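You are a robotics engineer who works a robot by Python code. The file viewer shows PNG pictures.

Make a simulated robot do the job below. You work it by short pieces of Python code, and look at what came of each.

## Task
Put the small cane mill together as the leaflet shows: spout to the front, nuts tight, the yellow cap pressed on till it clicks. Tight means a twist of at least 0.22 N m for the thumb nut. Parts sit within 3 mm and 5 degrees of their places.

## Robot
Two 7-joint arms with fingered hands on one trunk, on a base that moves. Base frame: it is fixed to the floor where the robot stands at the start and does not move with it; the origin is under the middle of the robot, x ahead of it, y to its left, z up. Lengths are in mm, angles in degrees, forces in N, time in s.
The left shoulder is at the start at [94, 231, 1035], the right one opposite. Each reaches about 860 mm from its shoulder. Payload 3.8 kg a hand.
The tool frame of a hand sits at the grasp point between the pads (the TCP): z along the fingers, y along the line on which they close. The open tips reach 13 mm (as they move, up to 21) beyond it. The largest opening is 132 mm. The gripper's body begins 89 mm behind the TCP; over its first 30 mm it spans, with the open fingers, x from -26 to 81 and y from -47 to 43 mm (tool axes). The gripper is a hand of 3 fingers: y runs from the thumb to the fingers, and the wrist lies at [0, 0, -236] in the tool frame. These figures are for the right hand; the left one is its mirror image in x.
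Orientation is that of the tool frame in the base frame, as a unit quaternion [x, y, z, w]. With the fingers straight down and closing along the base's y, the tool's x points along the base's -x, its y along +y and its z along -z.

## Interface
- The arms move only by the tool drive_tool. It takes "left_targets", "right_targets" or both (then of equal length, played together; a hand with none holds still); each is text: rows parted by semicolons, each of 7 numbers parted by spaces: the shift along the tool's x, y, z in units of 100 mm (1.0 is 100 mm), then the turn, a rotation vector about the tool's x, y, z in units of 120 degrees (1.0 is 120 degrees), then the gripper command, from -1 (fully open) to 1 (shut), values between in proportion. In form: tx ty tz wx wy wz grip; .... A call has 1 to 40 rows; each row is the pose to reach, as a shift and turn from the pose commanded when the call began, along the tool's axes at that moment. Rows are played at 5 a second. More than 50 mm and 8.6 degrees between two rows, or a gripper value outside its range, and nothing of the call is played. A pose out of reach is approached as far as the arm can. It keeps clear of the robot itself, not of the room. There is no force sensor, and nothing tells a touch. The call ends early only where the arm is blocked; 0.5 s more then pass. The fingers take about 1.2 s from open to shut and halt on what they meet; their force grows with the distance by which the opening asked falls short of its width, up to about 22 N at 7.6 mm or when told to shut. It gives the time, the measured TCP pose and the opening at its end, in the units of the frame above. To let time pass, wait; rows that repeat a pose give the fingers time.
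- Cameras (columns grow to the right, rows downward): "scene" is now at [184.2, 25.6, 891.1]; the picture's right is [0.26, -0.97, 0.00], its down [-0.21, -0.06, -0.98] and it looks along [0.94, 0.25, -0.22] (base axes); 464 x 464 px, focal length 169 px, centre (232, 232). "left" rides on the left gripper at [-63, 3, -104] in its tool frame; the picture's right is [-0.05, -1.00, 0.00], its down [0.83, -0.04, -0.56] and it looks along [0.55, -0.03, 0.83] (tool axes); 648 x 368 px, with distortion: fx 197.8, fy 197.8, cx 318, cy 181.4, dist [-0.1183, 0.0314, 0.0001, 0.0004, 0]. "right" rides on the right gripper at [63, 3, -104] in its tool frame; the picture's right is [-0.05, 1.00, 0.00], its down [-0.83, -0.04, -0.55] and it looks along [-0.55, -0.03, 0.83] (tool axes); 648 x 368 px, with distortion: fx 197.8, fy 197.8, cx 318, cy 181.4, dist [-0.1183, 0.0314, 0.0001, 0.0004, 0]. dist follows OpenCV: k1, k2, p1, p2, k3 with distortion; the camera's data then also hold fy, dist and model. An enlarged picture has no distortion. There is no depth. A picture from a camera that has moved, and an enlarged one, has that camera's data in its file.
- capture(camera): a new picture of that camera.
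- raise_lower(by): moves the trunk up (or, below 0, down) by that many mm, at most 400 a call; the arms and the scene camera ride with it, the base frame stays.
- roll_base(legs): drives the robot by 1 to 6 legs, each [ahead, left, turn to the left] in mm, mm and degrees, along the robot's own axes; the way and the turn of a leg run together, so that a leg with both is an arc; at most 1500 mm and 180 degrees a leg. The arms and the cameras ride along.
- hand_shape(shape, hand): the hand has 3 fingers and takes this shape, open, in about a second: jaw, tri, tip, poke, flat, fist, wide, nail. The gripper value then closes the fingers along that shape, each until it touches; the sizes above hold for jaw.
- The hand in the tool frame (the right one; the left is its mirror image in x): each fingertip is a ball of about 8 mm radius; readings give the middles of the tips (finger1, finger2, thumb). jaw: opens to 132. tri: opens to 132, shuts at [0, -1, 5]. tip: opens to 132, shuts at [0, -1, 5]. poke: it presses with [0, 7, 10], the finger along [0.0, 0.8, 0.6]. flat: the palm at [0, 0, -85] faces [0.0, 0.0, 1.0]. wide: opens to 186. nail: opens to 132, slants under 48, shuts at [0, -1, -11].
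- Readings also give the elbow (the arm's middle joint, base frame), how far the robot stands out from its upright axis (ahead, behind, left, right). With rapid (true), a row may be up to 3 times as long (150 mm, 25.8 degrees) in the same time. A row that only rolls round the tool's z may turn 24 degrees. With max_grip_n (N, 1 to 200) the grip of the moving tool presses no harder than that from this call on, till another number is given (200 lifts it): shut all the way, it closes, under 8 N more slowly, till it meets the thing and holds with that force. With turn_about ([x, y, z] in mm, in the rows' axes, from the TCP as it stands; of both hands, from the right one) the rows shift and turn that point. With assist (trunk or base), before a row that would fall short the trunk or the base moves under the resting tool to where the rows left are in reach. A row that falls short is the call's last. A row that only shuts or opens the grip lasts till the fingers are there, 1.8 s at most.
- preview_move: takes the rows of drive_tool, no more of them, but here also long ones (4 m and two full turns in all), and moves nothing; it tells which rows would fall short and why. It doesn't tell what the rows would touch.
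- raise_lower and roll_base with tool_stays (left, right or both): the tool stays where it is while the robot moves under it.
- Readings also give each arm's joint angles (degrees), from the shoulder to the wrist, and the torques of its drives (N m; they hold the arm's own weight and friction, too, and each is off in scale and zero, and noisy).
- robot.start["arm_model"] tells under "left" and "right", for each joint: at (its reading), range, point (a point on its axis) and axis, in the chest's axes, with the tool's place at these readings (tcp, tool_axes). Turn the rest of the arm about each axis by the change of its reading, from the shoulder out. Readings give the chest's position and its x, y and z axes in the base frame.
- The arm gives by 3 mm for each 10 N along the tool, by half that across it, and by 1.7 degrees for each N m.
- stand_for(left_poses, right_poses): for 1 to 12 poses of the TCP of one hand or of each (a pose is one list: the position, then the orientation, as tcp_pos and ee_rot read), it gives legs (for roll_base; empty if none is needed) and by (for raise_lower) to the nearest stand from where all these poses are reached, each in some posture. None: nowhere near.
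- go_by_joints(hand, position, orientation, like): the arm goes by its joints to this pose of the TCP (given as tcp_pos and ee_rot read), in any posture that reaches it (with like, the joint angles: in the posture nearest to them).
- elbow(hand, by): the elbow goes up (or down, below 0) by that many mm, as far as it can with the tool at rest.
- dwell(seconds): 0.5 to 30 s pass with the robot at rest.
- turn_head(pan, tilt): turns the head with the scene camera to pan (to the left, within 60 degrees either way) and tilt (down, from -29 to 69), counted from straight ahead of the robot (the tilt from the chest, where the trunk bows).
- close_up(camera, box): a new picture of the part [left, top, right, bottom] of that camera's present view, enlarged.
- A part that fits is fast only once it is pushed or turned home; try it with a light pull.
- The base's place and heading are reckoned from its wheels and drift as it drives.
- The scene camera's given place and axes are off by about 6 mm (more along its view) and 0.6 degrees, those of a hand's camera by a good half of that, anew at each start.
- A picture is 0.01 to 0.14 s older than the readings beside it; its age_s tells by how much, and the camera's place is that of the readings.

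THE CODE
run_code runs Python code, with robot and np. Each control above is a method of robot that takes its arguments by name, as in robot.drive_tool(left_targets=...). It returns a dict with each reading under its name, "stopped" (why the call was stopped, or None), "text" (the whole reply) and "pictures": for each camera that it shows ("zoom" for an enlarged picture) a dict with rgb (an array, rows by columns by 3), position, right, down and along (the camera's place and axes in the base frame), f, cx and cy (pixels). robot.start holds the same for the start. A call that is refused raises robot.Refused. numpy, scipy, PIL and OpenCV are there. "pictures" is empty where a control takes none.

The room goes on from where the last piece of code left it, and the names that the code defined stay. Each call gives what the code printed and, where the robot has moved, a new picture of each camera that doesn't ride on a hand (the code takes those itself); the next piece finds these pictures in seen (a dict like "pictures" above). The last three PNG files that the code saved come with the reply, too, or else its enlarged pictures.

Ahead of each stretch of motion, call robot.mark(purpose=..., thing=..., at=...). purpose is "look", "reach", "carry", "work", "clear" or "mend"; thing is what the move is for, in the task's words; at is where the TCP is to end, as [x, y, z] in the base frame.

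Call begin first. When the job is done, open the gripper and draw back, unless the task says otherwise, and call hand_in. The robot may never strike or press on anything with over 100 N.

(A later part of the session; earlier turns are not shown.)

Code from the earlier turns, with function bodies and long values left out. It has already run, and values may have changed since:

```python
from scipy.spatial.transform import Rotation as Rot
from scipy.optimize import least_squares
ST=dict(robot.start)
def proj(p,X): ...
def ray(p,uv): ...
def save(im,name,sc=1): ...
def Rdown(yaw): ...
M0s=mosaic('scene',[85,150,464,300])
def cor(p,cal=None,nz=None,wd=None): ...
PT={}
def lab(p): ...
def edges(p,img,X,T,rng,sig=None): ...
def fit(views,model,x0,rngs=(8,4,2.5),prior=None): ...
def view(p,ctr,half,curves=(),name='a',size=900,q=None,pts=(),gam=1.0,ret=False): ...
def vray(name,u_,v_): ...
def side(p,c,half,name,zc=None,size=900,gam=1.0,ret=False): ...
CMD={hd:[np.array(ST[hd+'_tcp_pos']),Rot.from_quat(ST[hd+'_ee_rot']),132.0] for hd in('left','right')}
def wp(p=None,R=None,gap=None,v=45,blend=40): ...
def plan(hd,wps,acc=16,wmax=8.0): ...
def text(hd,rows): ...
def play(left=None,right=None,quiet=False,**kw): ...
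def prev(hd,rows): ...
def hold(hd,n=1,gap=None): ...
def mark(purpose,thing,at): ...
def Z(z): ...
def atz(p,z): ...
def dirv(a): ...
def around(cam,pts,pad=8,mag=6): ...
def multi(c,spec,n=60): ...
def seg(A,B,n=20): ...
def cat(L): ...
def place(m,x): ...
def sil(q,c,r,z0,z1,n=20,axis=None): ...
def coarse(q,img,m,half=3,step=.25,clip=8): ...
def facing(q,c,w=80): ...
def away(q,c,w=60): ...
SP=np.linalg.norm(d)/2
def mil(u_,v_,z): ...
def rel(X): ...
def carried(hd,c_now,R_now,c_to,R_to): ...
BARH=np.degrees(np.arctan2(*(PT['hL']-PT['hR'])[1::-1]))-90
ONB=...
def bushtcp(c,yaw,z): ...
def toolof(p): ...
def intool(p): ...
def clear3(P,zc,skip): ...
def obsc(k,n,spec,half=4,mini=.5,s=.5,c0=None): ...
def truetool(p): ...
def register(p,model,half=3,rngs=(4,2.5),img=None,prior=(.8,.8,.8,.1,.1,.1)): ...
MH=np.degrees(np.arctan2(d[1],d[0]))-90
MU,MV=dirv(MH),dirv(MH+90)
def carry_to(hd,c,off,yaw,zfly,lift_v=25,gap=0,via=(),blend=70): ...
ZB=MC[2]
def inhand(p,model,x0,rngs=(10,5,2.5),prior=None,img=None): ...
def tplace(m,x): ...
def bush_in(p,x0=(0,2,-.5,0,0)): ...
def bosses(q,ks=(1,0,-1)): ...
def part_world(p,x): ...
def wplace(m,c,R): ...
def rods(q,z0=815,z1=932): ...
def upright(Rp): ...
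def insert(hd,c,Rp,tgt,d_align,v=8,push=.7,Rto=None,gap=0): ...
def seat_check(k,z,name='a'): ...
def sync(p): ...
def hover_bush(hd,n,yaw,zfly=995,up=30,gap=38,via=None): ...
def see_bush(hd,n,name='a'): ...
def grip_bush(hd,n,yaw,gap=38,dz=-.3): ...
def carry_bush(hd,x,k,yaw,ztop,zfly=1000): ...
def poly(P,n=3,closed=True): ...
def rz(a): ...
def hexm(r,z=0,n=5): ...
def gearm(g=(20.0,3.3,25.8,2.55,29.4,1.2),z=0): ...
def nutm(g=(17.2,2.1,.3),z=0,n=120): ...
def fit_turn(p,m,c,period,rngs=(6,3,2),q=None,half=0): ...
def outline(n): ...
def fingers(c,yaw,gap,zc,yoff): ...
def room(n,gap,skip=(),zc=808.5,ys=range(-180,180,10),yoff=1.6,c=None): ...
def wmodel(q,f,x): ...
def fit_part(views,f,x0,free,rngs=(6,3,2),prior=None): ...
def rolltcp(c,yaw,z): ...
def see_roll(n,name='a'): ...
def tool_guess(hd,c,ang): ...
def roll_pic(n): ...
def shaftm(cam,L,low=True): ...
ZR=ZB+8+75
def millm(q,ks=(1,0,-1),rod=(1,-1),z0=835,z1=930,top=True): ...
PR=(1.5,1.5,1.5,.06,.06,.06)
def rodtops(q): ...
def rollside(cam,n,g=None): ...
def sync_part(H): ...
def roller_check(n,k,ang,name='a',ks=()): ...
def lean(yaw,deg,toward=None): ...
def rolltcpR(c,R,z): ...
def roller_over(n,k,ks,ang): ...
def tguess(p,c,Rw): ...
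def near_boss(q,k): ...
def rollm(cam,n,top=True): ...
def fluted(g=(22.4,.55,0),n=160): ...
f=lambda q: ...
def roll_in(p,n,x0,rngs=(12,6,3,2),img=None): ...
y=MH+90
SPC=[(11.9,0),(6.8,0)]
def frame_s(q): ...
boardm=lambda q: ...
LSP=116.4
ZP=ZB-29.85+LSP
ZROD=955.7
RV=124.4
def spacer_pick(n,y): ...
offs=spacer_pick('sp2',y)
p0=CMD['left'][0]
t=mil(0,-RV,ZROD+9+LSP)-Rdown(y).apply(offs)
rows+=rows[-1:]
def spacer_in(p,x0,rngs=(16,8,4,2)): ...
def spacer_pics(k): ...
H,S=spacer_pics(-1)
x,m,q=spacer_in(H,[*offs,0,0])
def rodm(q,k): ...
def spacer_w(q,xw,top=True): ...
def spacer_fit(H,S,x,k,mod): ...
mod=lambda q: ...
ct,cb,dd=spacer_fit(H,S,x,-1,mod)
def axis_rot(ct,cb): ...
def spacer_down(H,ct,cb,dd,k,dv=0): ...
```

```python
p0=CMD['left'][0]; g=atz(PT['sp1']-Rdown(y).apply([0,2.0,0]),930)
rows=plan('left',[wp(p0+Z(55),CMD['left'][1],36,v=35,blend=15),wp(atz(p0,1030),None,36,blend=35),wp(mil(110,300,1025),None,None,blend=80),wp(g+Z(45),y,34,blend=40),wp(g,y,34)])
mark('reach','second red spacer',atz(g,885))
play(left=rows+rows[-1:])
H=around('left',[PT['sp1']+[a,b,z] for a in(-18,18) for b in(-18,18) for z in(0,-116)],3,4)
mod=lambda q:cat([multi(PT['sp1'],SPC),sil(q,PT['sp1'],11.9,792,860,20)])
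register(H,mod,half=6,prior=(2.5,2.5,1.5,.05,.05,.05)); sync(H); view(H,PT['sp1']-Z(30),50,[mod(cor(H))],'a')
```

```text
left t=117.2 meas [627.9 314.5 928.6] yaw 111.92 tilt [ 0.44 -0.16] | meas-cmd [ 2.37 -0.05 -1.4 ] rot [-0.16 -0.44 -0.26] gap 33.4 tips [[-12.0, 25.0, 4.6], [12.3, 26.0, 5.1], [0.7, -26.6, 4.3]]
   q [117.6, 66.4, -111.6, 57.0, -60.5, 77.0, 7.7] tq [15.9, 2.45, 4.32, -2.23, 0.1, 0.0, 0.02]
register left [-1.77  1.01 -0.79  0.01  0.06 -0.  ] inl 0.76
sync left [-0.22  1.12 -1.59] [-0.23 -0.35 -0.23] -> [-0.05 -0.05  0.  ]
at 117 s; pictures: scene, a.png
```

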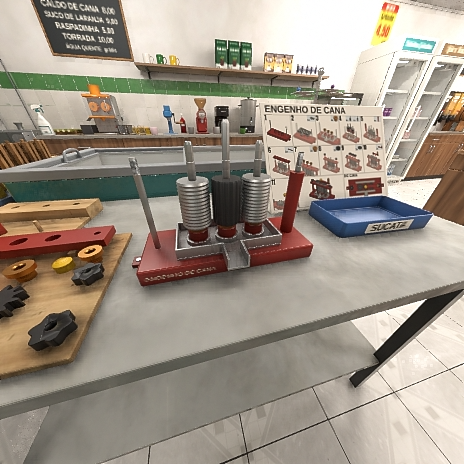

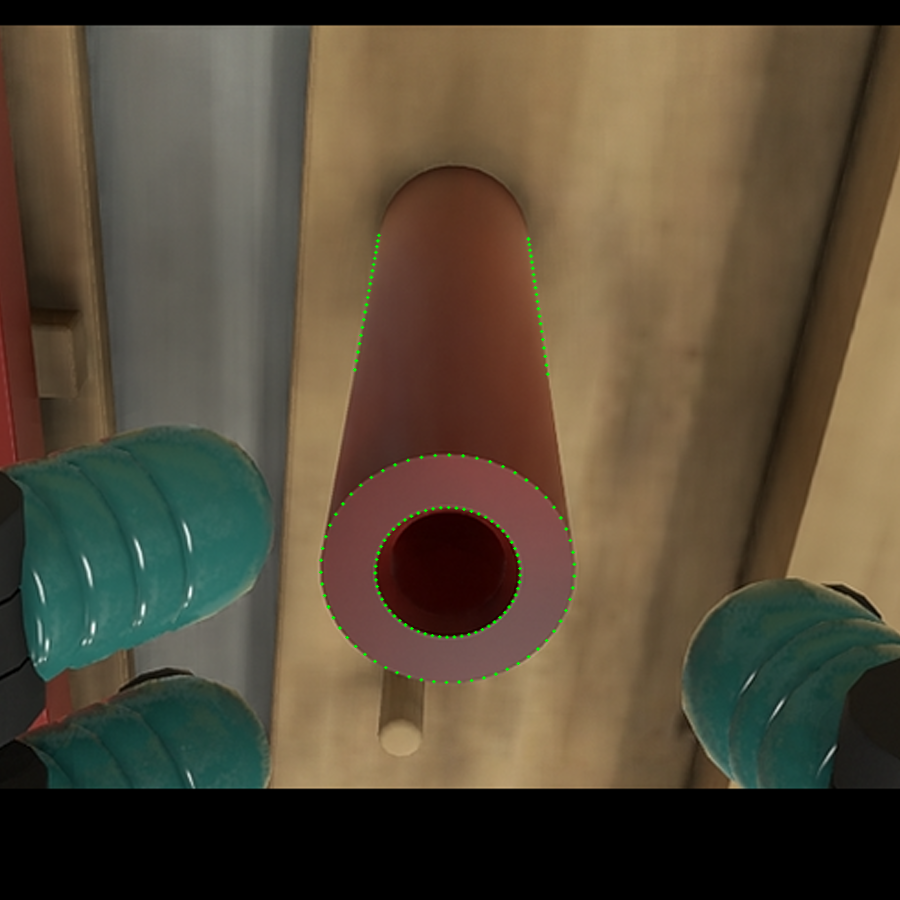

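```python
q,w=vray('a',401,738); d=ray(q,w); t_=(PT['sp2']-q['position'])[:2]@d[:2]/(d[:2]@d[:2]); zpeg=(q['position']+d*t_)[2]; print('peg top',q['position']+d*t_,PT['sp2'])
offs=spacer_pick('sp1',y)
assert 12<ST['left_finger_gap']<21
p0=CMD['left'][0]; t=mil(0,RV,ZROD+9+LSP)-Rdown(y).apply(offs+[0,1,-1.5]); up=zpeg-789+20
rows=plan('left',[wp(p0+Z(up),y,0,v=25,blend=12),wp(mil(115,360,1070),y,0,blend=70),wp(t+Z(4)+MV*40+MU*15,y,0,blend=30),wp(t,y,0,v=30)]); rows+=rows[-1:]
mark('carry','second red spacer',atz(t,ZP-20)); prev('left',rows)
play(left=rows)
H,S=spacer_pics(1)
x,m,q=spacer_in(H,[*(offs+[0,1,-1]),0,0]); view(H,x[:3]+[0,0,40],60,[m],'c',q=q)
mod=lambda q:rodm(q,1)
ct,cb,dd=spacer_fit(H,S,x,1,mod)
```

```text
peg top [648.59 237.8  813.82] [648.39 237.73 905.43]
left t=119.8 meas [628.8 314.  886.4] yaw 111.92 tilt [ 0.38 -0.26] | meas-cmd [ 3.27 -0.55  1.4 ] rot [-0.26 -0.38 -0.26] gap 15.4 tips [[-12.1, 15.3, 4.5], [11.5, 16.1, 4.3], [-0.2, -15.1, 3.0]]
   q [113.1, 65.1, -111.2, 57.0, -60.9, 72.6, 7.9] tq [16.23, 3.31, 4.37, -2.09, 0.09, -0.14, 0.13]
15 rows: every row is in reach
left fingertips at the last pose, as now bent (base frame): [[592.0, -67.0, 1056.0], [600.0, -90.0, 1056.0], [624.0, -67.0, 1058.0]]
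left t=123.2 meas [ 609.1  -72.7 1061.3] yaw 111.92 tilt [ 0.44 -0.16] | meas-cmd [-0.02 -0.38  2.14] rot [-0.16 -0.44 -0.26] gap 13.8 tips [[-12.1, 15.3, 4.5], [11.4, 15.2, 5.0], [0.0, -15.1, 3.1]]
   q [146.5, 51.3, -105.3, 98.3, -52.8, 77.2, 65.4] tq [13.69, 3.3, 5.14, -2.9, 0.11, -0.07, 0.05]
register scene [ 0.36  1.64 -0.61 -0.02  0.01  0.01] inl 0.61
spacer in tool [  0.85   2.36 -19.9    0.75  -0.7 ] 0.67 0.3
register left [-1.73  0.61  0.2   0.   -0.   -0.  ] inl 0.64
hand only: top [   0.42  125.4  1082.01] bottom [  2.57 126.26 965.63]
scene says: right, up, lean [ 0.4  -0.74  0.34] 0.62
joint: top [   0.42  124.64 1081.27] bottom [  2.57 125.85 964.89]
at 123 s; pictures: scene, c.png, a.png, b.png
```

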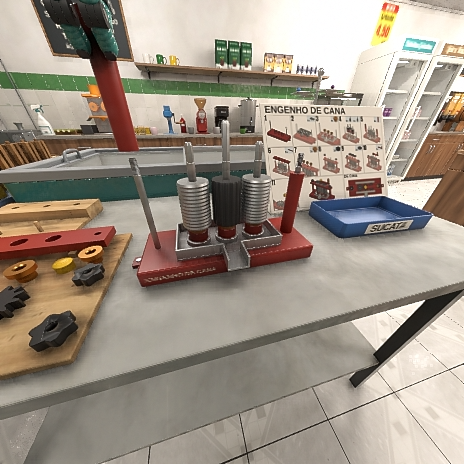

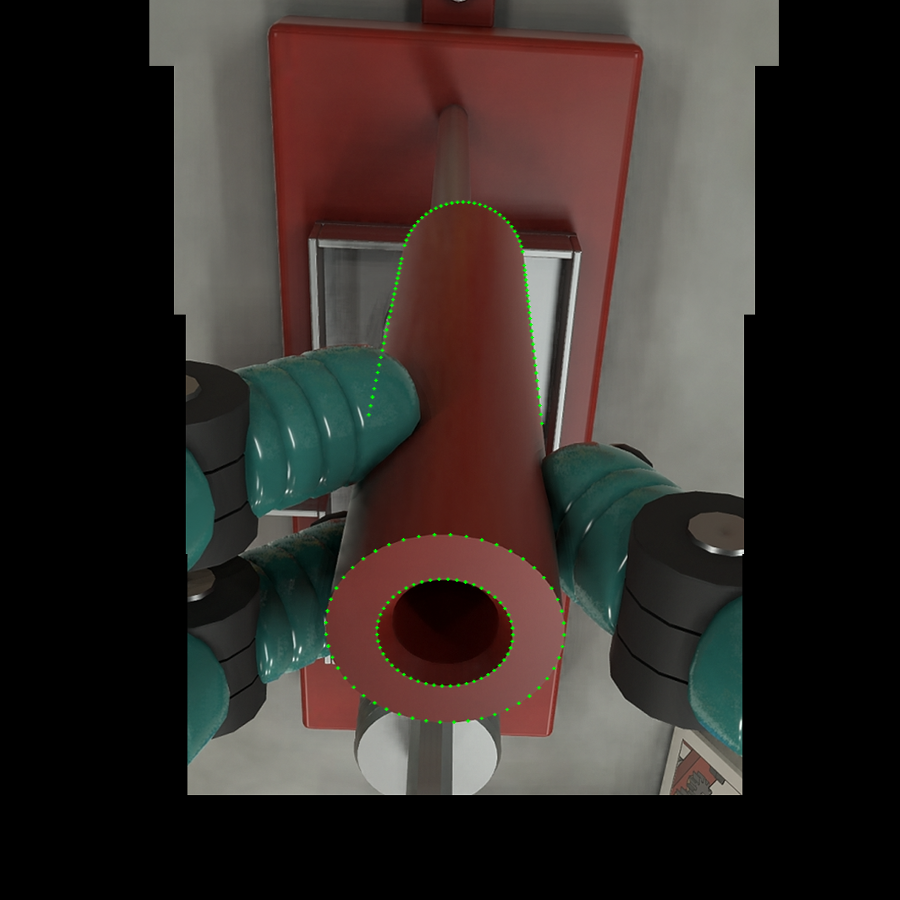

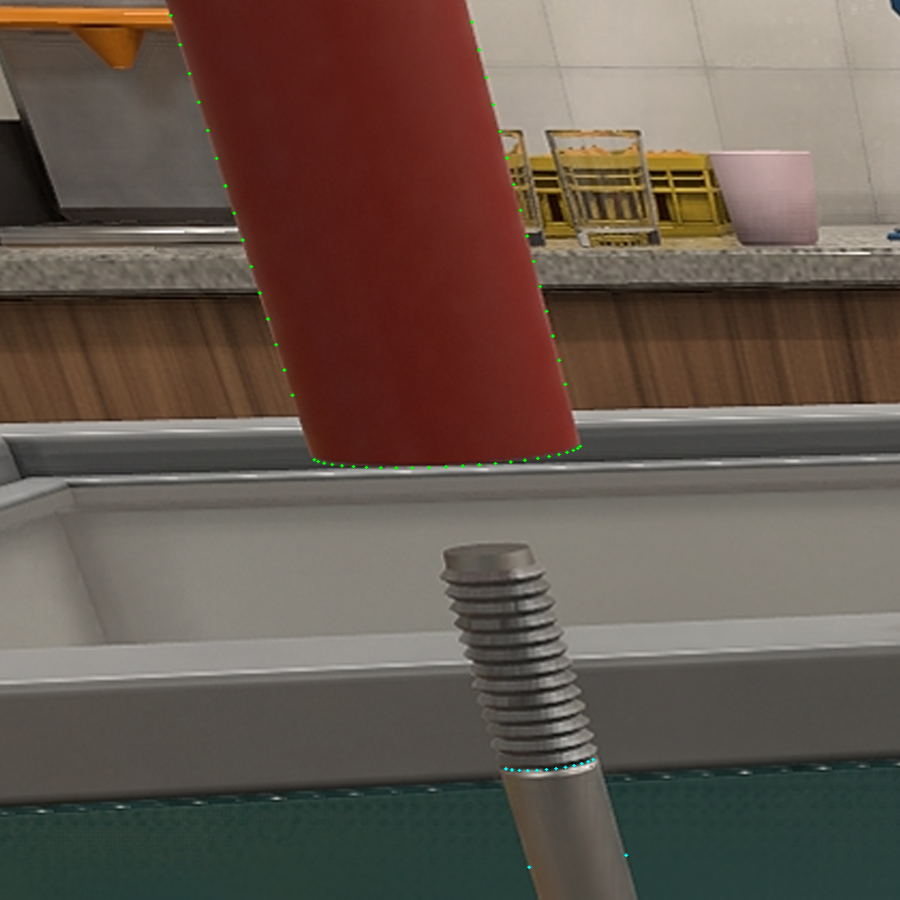

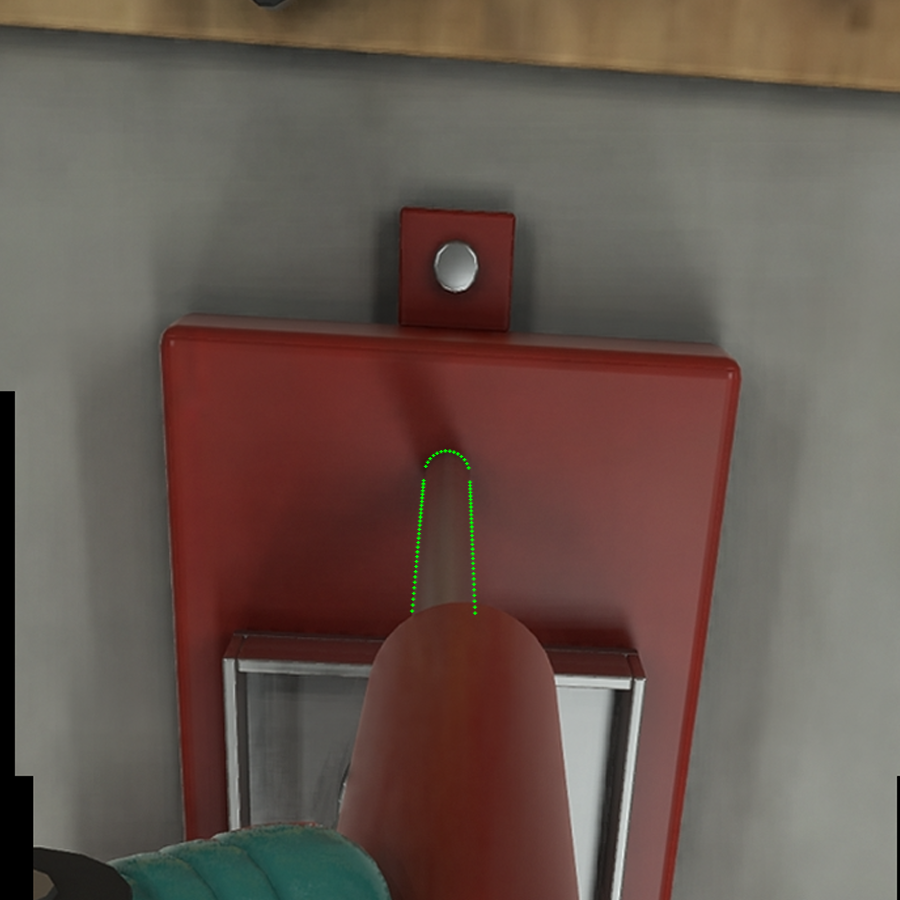

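```python
spacer_down(H,ct,cb,dd,1,0)
print(rel(PT['hand']),rel(PT['h2']),rel(PT['crank']),rel(PT['hL']),rel(PT['hR']))
side(M0s,PT['hand'],50,'b',835); side(M0s,PT['crank'],30,'c',805)
```

```text
sync left [-0.77  1.58  2.96] [-0.14 -0.39 -0.18] -> [-0.08 -0.03 -0.02]
left t=125.8 meas [610.5 -71.8 905.5] yaw 111.93 tilt [-0.58 -0.85] | meas-cmd [2.42 0.35 0.26] rot [ 0.17 -0.16 -0.24] gap 14.2 tips [[-12.1, 15.3, 4.5], [11.4, 15.2, 5.0], [-0.3, -13.9, 3.5]]
   q [134.7, 45.5, -113.7, 104.4, -64.7, 58.8, 71.6] tq [14.19, 2.97, 4.63, -1.76, 0.04, -0.21, 0.14]
[  2.   373.39 875.5 ] [ 68.42 366.92 815.27] [ -0.27 487.49 815.18] [ 69.35 491.73 815.27] [ 67.37 241.92 815.26]
at 127 s; pictures: scene, a.png, b.png, c.png
```

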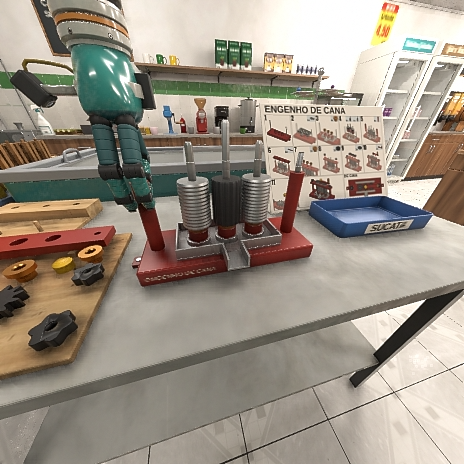

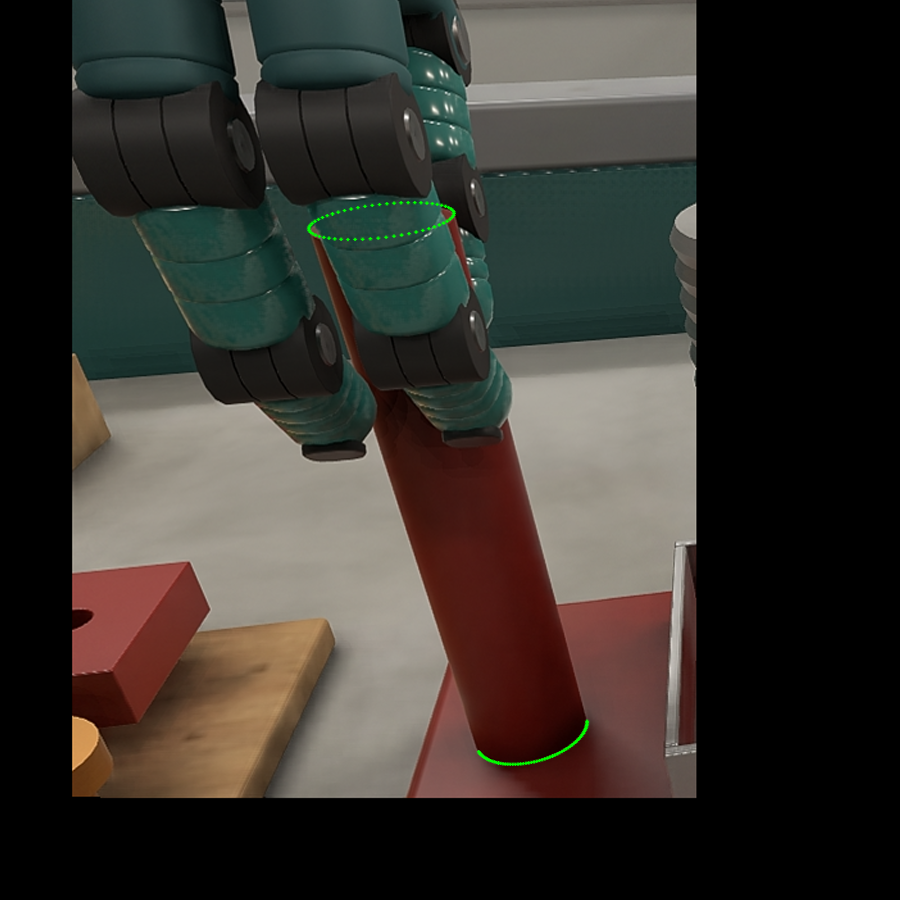

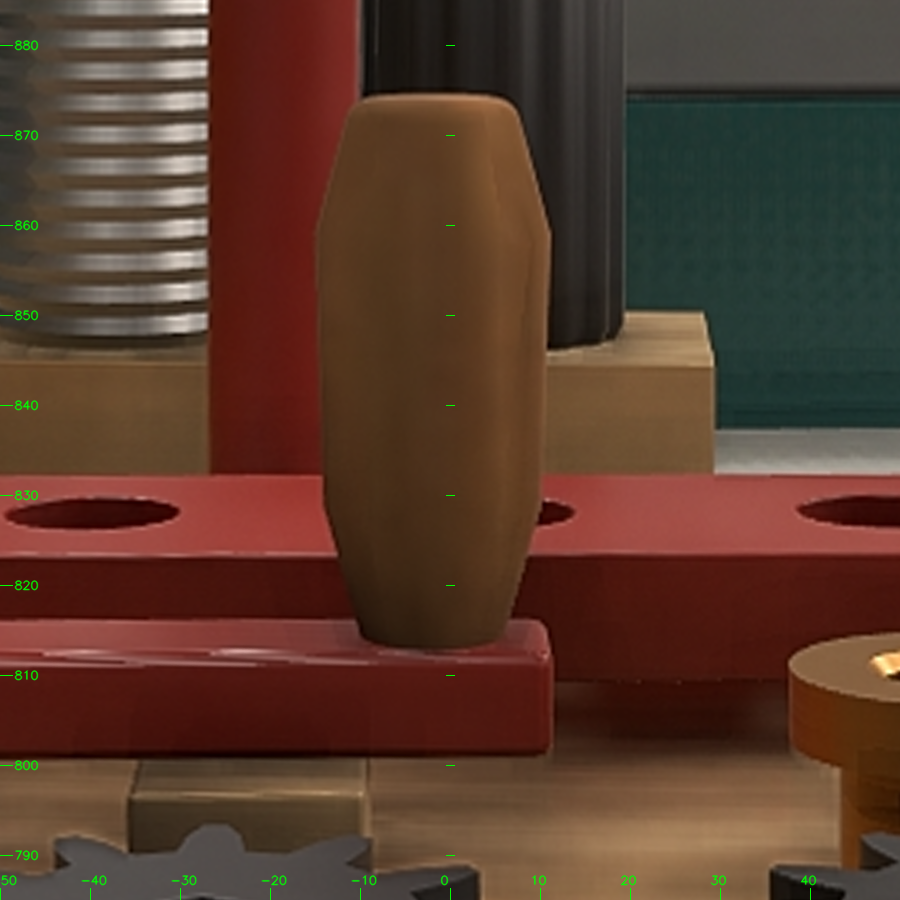

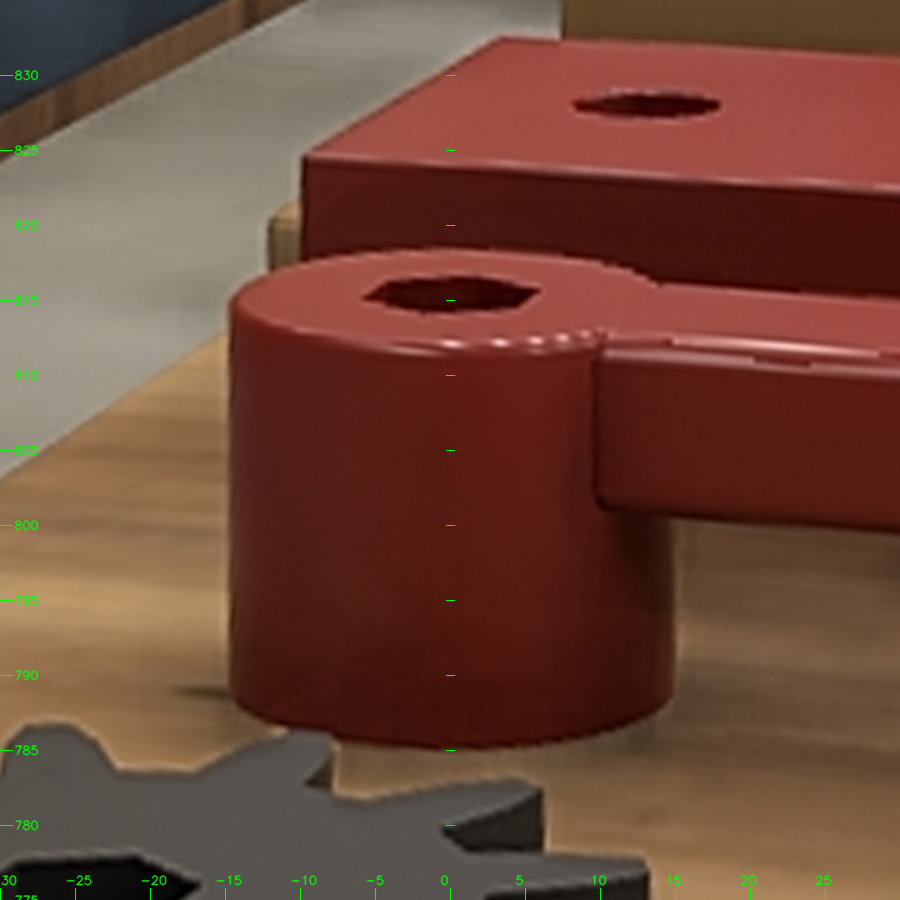

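```python
PT['hand']=mil(-1.0,375,874.5); ONB['hand']=(PT['hand'],13)
BT=15.0
barc=(PT['hL']+PT['hR']+PT['h1']+PT['h2']+PT['h3'])/5
Rg=lean(BARH-90,14,dirv(BARH+90)); g=barc-Z(BT/2)-Rg.apply([0,0,4.5]); p0=CMD['left'][0]
rows=plan('left',[wp(p0+Z(55),CMD['left'][1],36,v=35,blend=15),wp(atz(p0,1000)+MV*10,MH+75,38,blend=30),wp(mil(35,250,1000),MH-5,None,blend=60),wp(g+Z(130),lean(BARH-80,11,MV),66,blend=50),wp(g+Z(85),Rg,66,blend=10),wp(g+Z(35),Rg,66,v=30)])
mark('reach','red top bar',g); prev('left',rows)
play(left=rows+rows[-1:])
def barm(q=None,side=True):
    out=[multi([0,v_,0],[(r_,0)],40) for v_,r_ in((0,11.4),(SP,11.4),(-SP,11.4),(124.6,5.7),(-124.6,5.7))]+[seg([27.0,-145,0],[27.0,145,0],50),seg([-27.0,-145,0],[-27.0,145,0],50)]
    return cat(out)
H=around('left',[barc+MU*a+MV*b for a in(-30,30) for b in(-68,140)],3,4)
BARX=[*barc,BARH]
register(H,lambda q:place(barm(),BARX),half=6,prior=(2.5,2.5,1.5,.08,.08,.15)); sync(H); view(H,barc,90,[place(barm(),BARX)],'a')
```

```text
28 rows: left hand would fall short: row 26, 27, 28 (row 26: joint 3, 7 at its end (1 is at the shoulder); short by 5.0 mm and 54.0 degrees; another posture of the arm reaches the last pose; with assist the robot looks for a place from which the rows are in reach)
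left fingertips at the last pose, as now bent (base frame): [[609.0, 174.0, 839.0], [600.0, 196.0, 845.0], [555.0, 165.0, 843.0]]
left t=133.0 meas [580.1 174.2 846.7] yaw -68.49 tilt [-4.86 12.67] | meas-cmd [ 1.56 -1.68 -0.43] rot [-0.24 -0.22 -0.09] gap 65.5 tips [[-11.8, 40.6, 5.2], [11.6, 40.6, 4.3], [0.4, -42.4, 3.7]]
   q [110.7, 66.1, -103.2, 96.8, -89.2, 75.9, -127.7] tq [15.0, 3.33, 5.79, -0.49, 0.01, 0.11, 0.16]
register left [-0.93 -0.39 -0.02 -0.19  0.01 -0.14] inl 0.59
sync left [ 2.81 -0.69 -0.45] [-0.34 -0.12 -0.24] -> [-0.02 -0.09 -0.04]
at 133 s; pictures: scene, a.png
```

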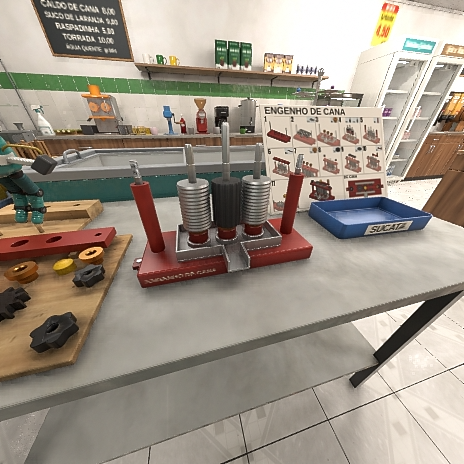

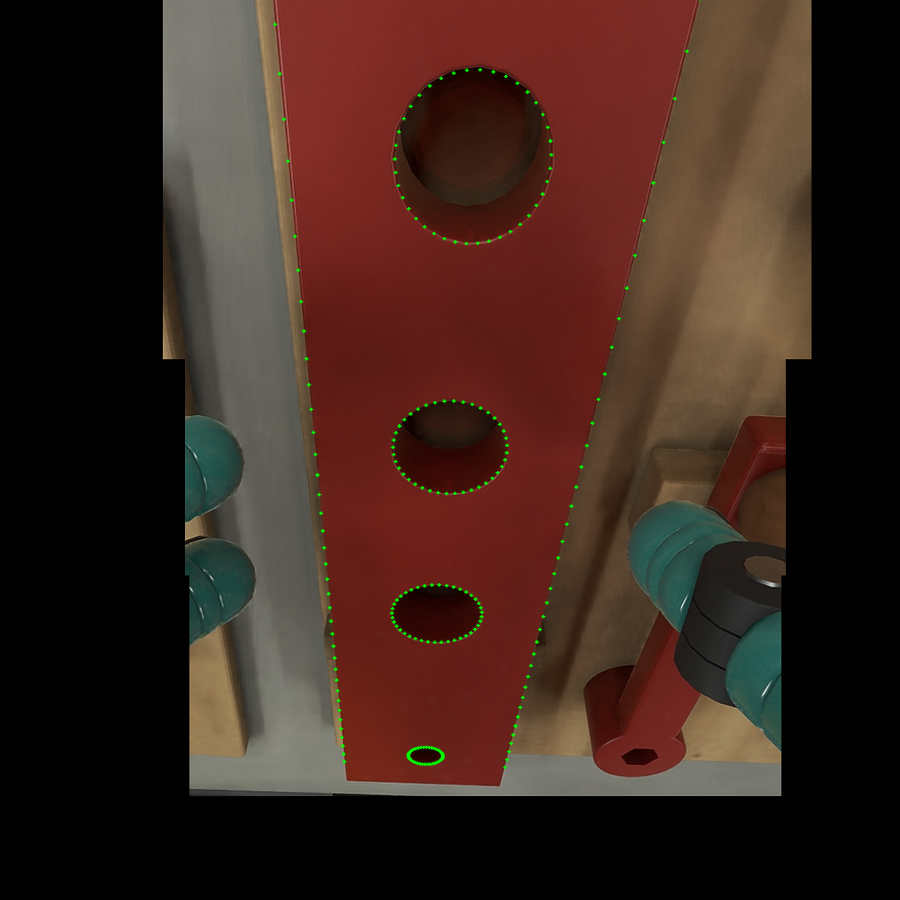

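```python
def ok(hd,rows,**kw):
    t_=robot.preview_move(**{hd+'_targets':text(hd,rows[:40])})['text']
    if 'every row is in reach' not in t_: print(t_); raise RuntimeError('out of reach')
    return rows
play(left=plan('left',[wp(g+Z(18),Rg,66,v=18,blend=6),wp(g,Rg,65,v=14)]),quiet=True)
play(left=hold('left',1,0))
assert 48<ST['left_finger_gap']<56
p0=CMD['left'][0]; Rt=rz(MH-BARH)*Rg; offs=Rg.inv().apply(barc-p0); ZBAR=ZP+BT; t=mil(0,0,1007+BT)-Rt.apply(offs)
rows=plan('left',[wp(p0+Z(75),Rg,0,v=28,blend=10),wp(atz(p0,1030),None,0,blend=70),wp(t+MV*40+Z(6),Rt,0,blend=25),wp(t,Rt,0,v=25)]); rows+=rows[-1:]
mark('carry','red top bar',t-Z(81))
play(left=ok('left',rows))
H=around('left',[mil(a,b,z) for a in(-35,35) for b in(-80,145) for z in(1022,950)],4,4)
S=around('scene',[mil(a,j,zz) for j in(150,-150) for zz in(810,1035) for a in(-27,27)],4)
save(H['rgb'],'a'); save(S['rgb'],'b')
```

```text
left t=135.6 meas [578.2 175.  811.6] yaw -68.47 tilt [-4.8  12.76] | meas-cmd [-0.34 -0.88 -0.53] rot [-0.15 -0.29 -0.11] gap 49.3 tips [[-12.1, 33.1, 4.9], [12.3, 33.0, 5.5], [-0.3, -31.5, 3.4]]
   q [107.2, 64.7, -103.9, 96.1, -91.9, 72.7, -126.3] tq [14.3, 3.8, 5.05, 0.16, 0.08, 0.17, 0.14]
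left t=139.2 meas [ 651.1 -191.1 1019.9] yaw -68.13 tilt [-5.05 13.03] | meas-cmd [-2.62 -1.45  1.03] rot [ 0.17 -0.1  -0.35] gap 49.1 tips [[-12.1, 33.1, 4.9], [12.3, 33.0, 5.5], [-0.3, -31.5, 3.4]]
   q [135.8, 20.5, -90.2, 72.8, -64.9, 96.6, -103.2] tq [17.99, 7.62, 6.04, -2.37, -0.14, 0.32, 0.11]
at 139 s; pictures: scene, a.png, b.png
```

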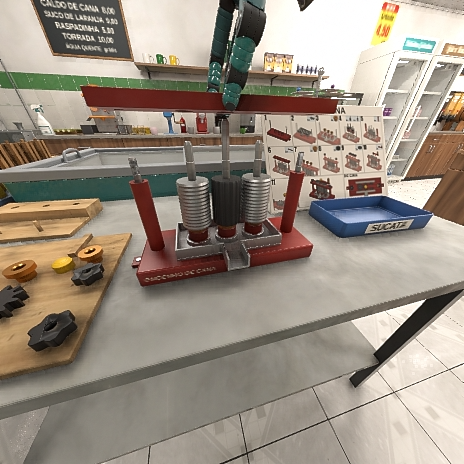

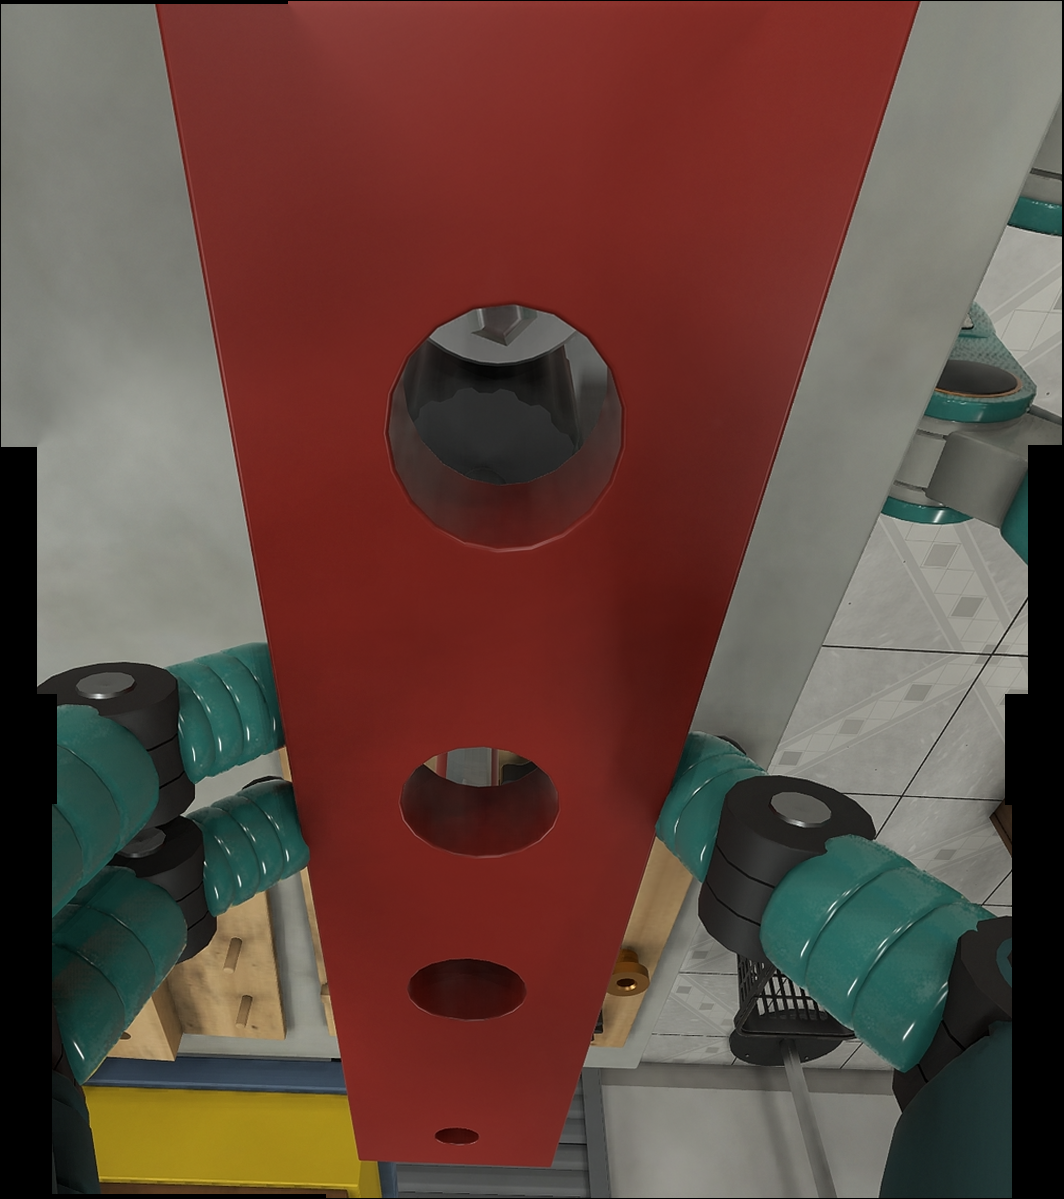

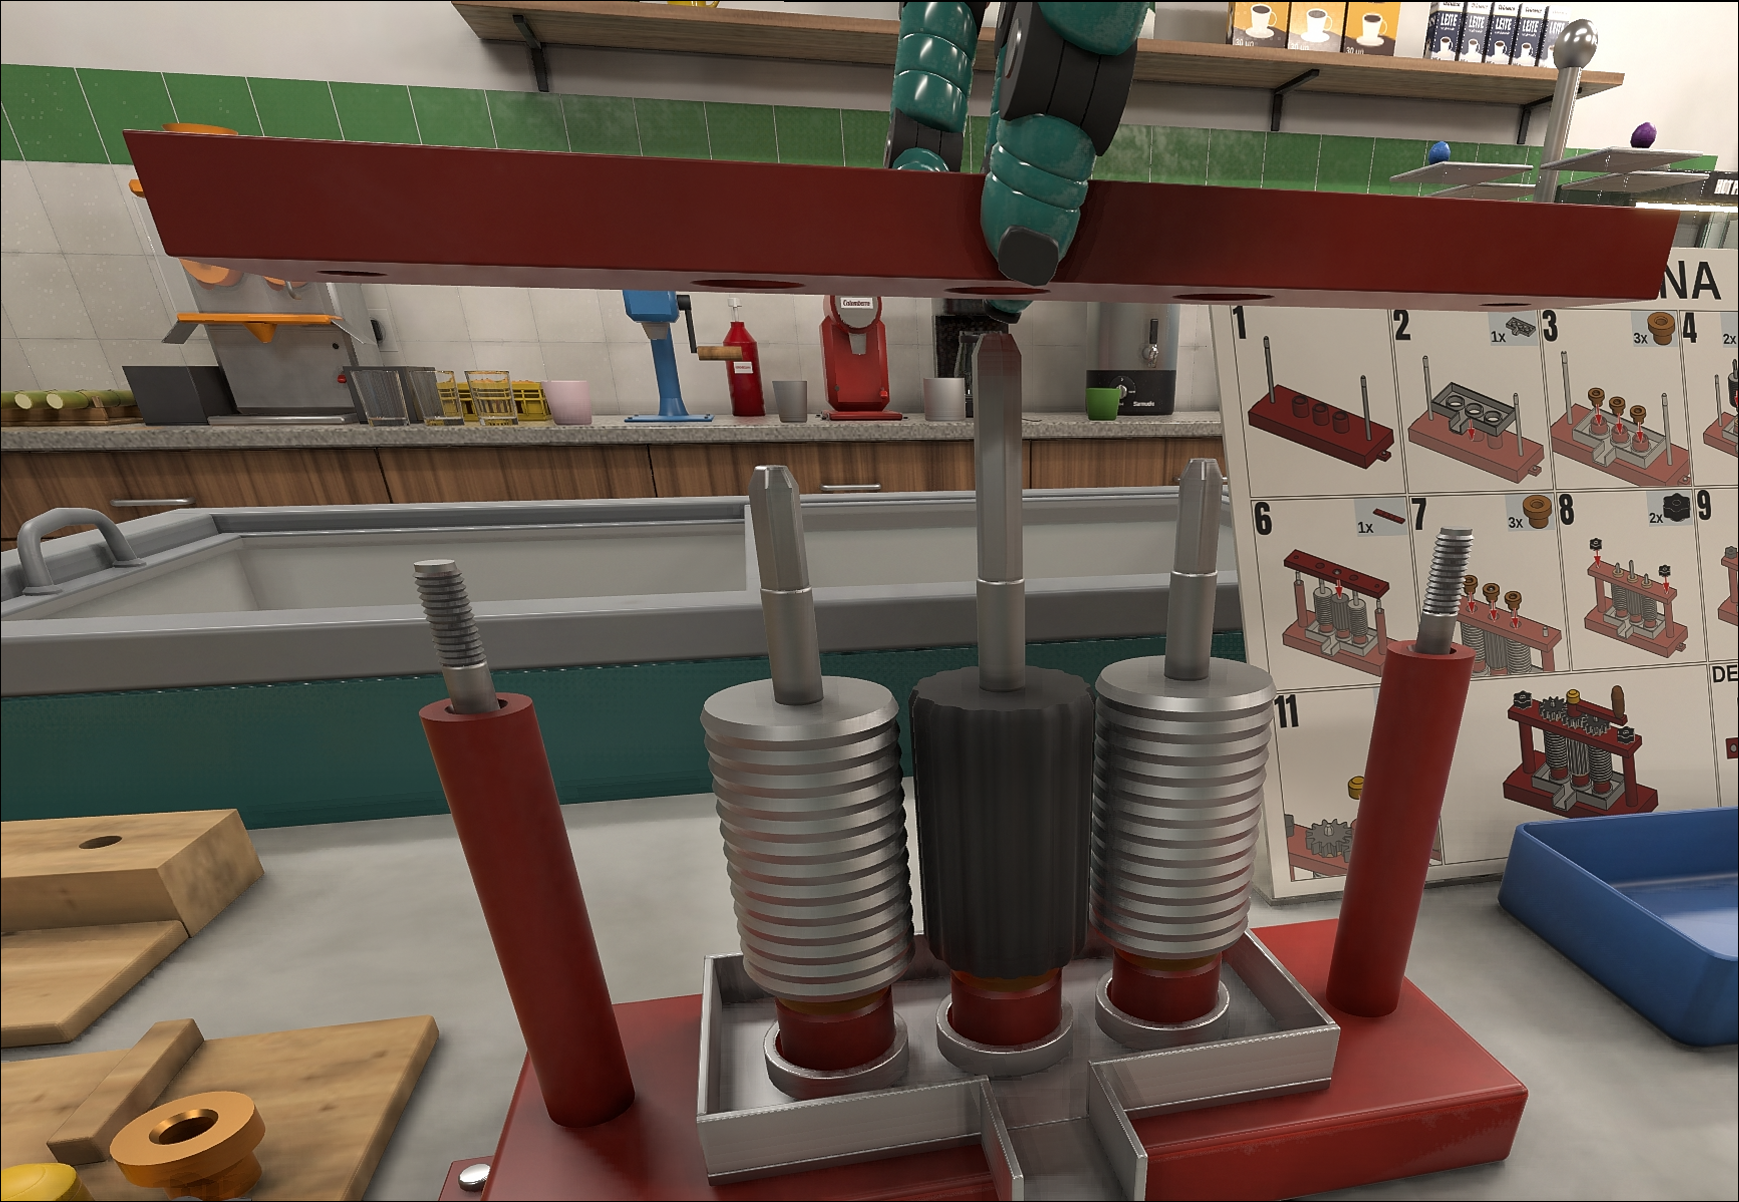

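```python
def frame_s(q):
    out=[sil(q,mil(0,k*RV,0),4.8,928,934.5,6) for k in(1,-1)]+[multi(mil(0,k*RV,934.7),[(4.8,0,facing(q,mil(0,k*RV,0),60))],12) for k in(1,-1)]+[multi(mil(0,k*RV,ZROD),[(4.0,0,away(q,mil(0,k*RV,0),70))],12) for k in(1,-1)]+[sil(q,mil(0,k*RV,0),4.0,ZROD-1.3,ZROD-.2,4) for k in(1,-1)]
    out+=[multi(mil(0,j*SP,ZB),[(16.84,-1.95,facing(q,mil(0,j*SP,0),60)),(16.47,0,facing(q,mil(0,j*SP,0),60))],14) for j in(1,0,-1)]+[sil(q,mil(0,j*SP,0),16.84,826,836,8) for j in(1,0,-1)]
    return cat(out)
register(S,frame_s,half=3,prior=(1.5,1.5,1.5,.1,.1,.1))
BD=np.array([145.6,27.0,15.0])
def bar_top(d): return cat([multi([0,v_,0],[(r_,0)],40) for v_,r_ in((0,11.4),(SP,11.4),(-SP,11.4),(RV,5.7))]+[seg([s_*d[1],-85,0],[s_*d[1],d[0],0],50) for s_ in(1,-1)]+[seg([-d[1],d[0],0],[d[1],d[0],0],12)])
def bar_front(d,under=True):
    L_,W_,T_=d; out=[seg([-W_,-L_,0],[-W_,L_,0],50),seg([-W_,-L_,-T_],[-W_,L_,-T_],50)]+[seg([-W_,s_*L_,0],[-W_,s_*L_,-T_],14) for s_ in(1,-1)]
    if under: out+=[seg([W_,-L_,-T_],[W_,L_,-T_],50)]+[seg([-W_,s_*L_,-T_],[W_,s_*L_,-T_],14) for s_ in(1,-1)]+[multi([0,v_,-T_],[(r_,0)],30) for v_,r_ in((0,11.4),(SP,11.4),(-SP,11.4),(RV,5.7),(-RV,5.7))]
    else: out+=[seg([W_,-L_,0],[W_,L_,0],50)]+[seg([-W_,s_*L_,0],[W_,s_*L_,0],14) for s_ in(1,-1)]+[multi([0,v_,0],[(r_,0)],30) for v_,r_ in((0,11.4),(SP,11.4),(-SP,11.4),(RV,5.7),(-RV,5.7))]
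    return cat(out)
H['nz']=np.zeros(6); P,R=toolof(H); x0=[*(P+R.apply(offs)),MH,0,0]
xh,i=fit([(cor(H),lab(H))],lambda x,i:place(bar_top([x[6],x[7],15]),x[:6]),[*x0,*BD[:2]],(30,15,8,4,2),prior=[3,3,3,1,2,2,1,.3]); print('hand',rel(xh[:3]),xh[3]-MH,xh[4:],i['inl'])
view(H,xh[:3],80,[place(bar_top([xh[6],xh[7],15]),xh[:6])],'a',gam=.7)
xs,i=fit([(cor(S),lab(S))],lambda x,i:place(bar_front(x[6:]),x[:6]),[*xh[:8],15],(20,10,5,3,2),prior=[3,3,3,1,2,2,1,.3,.5]); print('scene',rel(xs[:3]),xs[3]-MH,xs[4:],i['inl'])
view(S,mil(0,110,990),60,[place(bar_front(xs[6:]),xs[:6]),frame_s(cor(S))],'b',gam=.7); view(S,mil(0,-110,990),60,[place(bar_front(xs[6:]),xs[:6]),frame_s(cor(S))],'c',gam=.7)
```

```text
register scene [ 0.7  -0.59 -0.84  0.22  0.02  0.37] inl 0.6
hand [   0.44   -1.2  1022.26] 0.01561536115422868 [  0.47   0.16 144.34  26.68] 0.79
scene [  -0.57    2.8  1020.41] 0.6958595176243207 [  0.63  -1.99 132.89  45.87  14.37] 0.45
at 139 s; pictures: a.png, b.png, c.png
```

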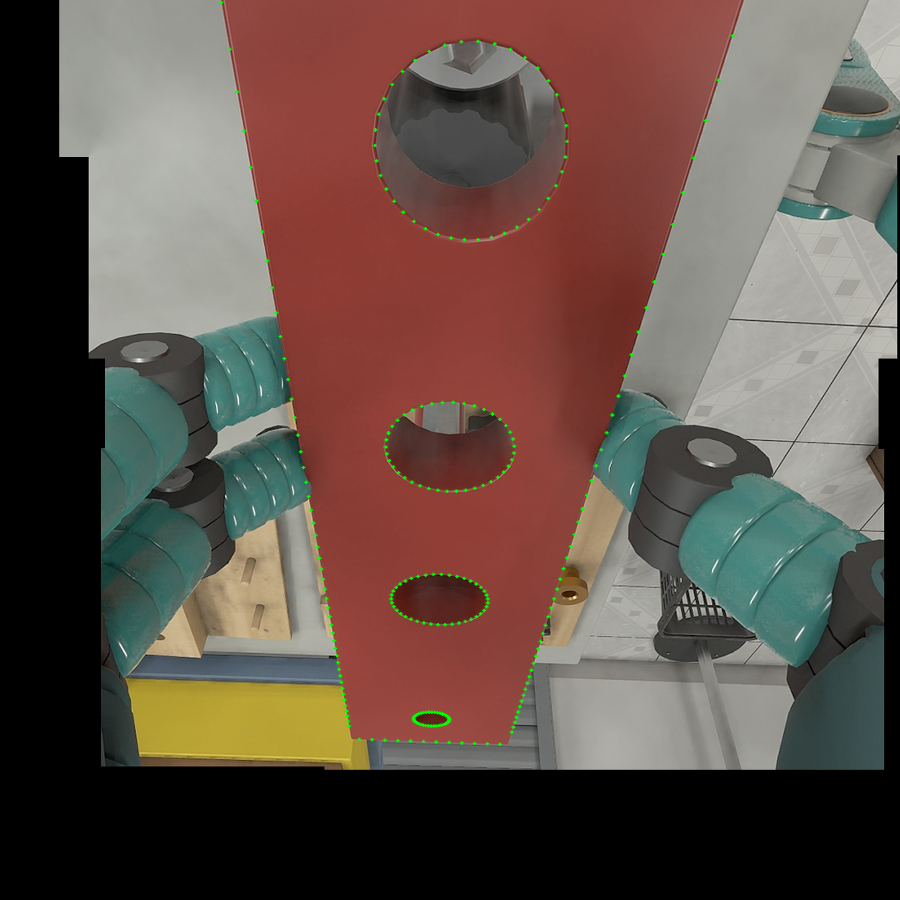

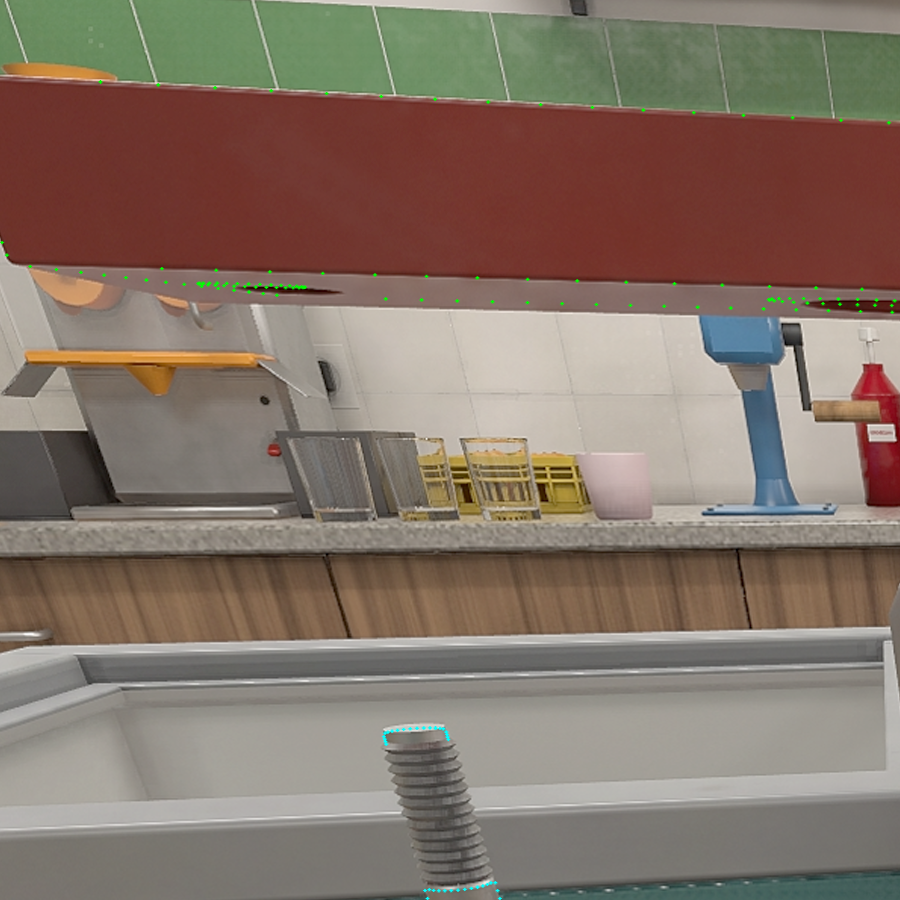

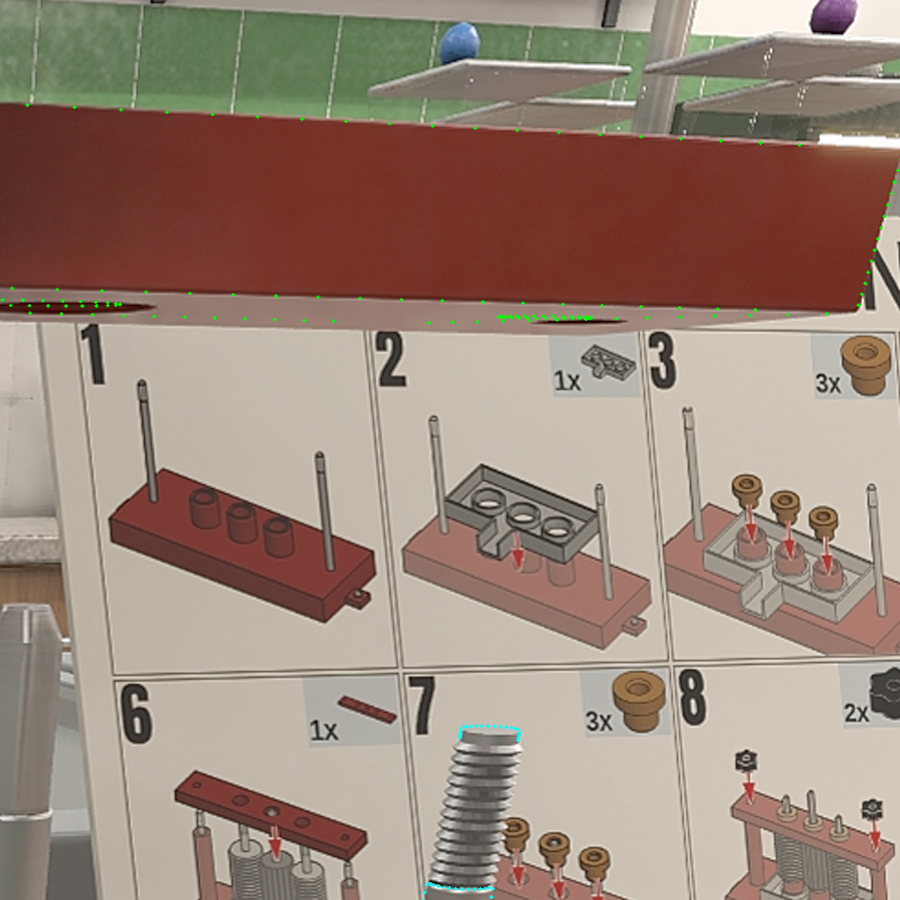

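```python
def rob(r,c): return np.sign(r)*c*np.sqrt(np.log1p((r/c)**2))
def fit(views,model,x0,rngs=(8,4,2.5),prior=None):
    x=np.array(x0,float); xs=x.copy()
    for rg in rngs:
        E=[]
        for i,vw in enumerate(views):
            X,T=model(x,i); o,n,ok_,g=edges(vw[0],vw[1],X,T,rg)
            if len(vw)>2: ok_&=vw[2](o)
            E.append((o,n,ok_,g))
        raw=lambda x:np.concatenate([(((proj(vw[0],model(x,i)[0])-E[i][0])*E[i][1]).sum(1))[E[i][2]] for i,vw in enumerate(views)])
        res=lambda x:rob(raw(x),max(.6,rg/5)) if prior is None else np.r_[rob(raw(x),max(.6,rg/5)),(x-xs)/np.array(prior)*1.5]
        x=least_squares(res,x).x
    r_=raw(x); ntot=sum(len(e[2]) for e in E)
    return x,dict(inl=round(float((np.abs(r_)<1).sum()/ntot),2),med=round(float(np.median(np.abs(r_))),2),E=E)
def register(p,model,half=3,rngs=(5,3,2),img=None,prior=(1.5,1.5,1.5,.08,.08,.08),nz0=None):
    img=lab(p) if img is None else img; n0=np.zeros(6) if nz0 is None else np.array(nz0,float); q0=cor(p,nz=n0); X,T=model(q0); nz=n0.copy()
    if half: nz[:3]-=coarse(q0,img,(X,T),half,half/14)[0]
    for rg in rngs:
        o,n,ok_,g=edges(cor(p,nz=nz),img,X,T,rg)
        raw=lambda z:(((proj(cor(p,nz=z),X)-o)*n).sum(1))[ok_]
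        nz=least_squares(lambda z:np.r_[rob(raw(z),max(.7,rg/5)),(z-n0)/np.array(prior)*1.5],nz).x
    p['nz']=nz; print('register',p['cam'],nz,'inl',round((np.abs(raw(nz))<1).sum()/len(X),2)); return nz
register(S,frame_s,half=0,rngs=(8,5,3,2),prior=(1.5,1.5,1.5,.1,.1,.1),nz0=[.6,1.5,-.3,0,.05,.05])
xs,i=fit([(cor(S),lab(S))],lambda x,i:place(bar_front(x[6:]),x[:6]),[*xh[:8],15],(16,8,4,2),prior=[3,3,3,.5,1,.3,.5,.15,.5]); print('scene',rel(xs[:3]),xs[3]-MH,xs[4:],i['inl'])
view(S,mil(0,120,990),60,[place(bar_front(xs[6:]),xs[:6]),frame_s(cor(S))],'b',gam=.7); view(S,mil(0,-110,990),60,[place(bar_front(xs[6:]),xs[:6]),frame_s(cor(S))],'c',gam=.7)
```

```text
register scene [ 0.71  1.39 -1.   -0.01  0.03  0.07] inl 0.65
scene [  -0.03   -0.94 1021.17] 0.09047884865731959 [  0.45  -0.37 144.39  26.68  15.66] 0.4
at 139 s; pictures: b.png, c.png
```

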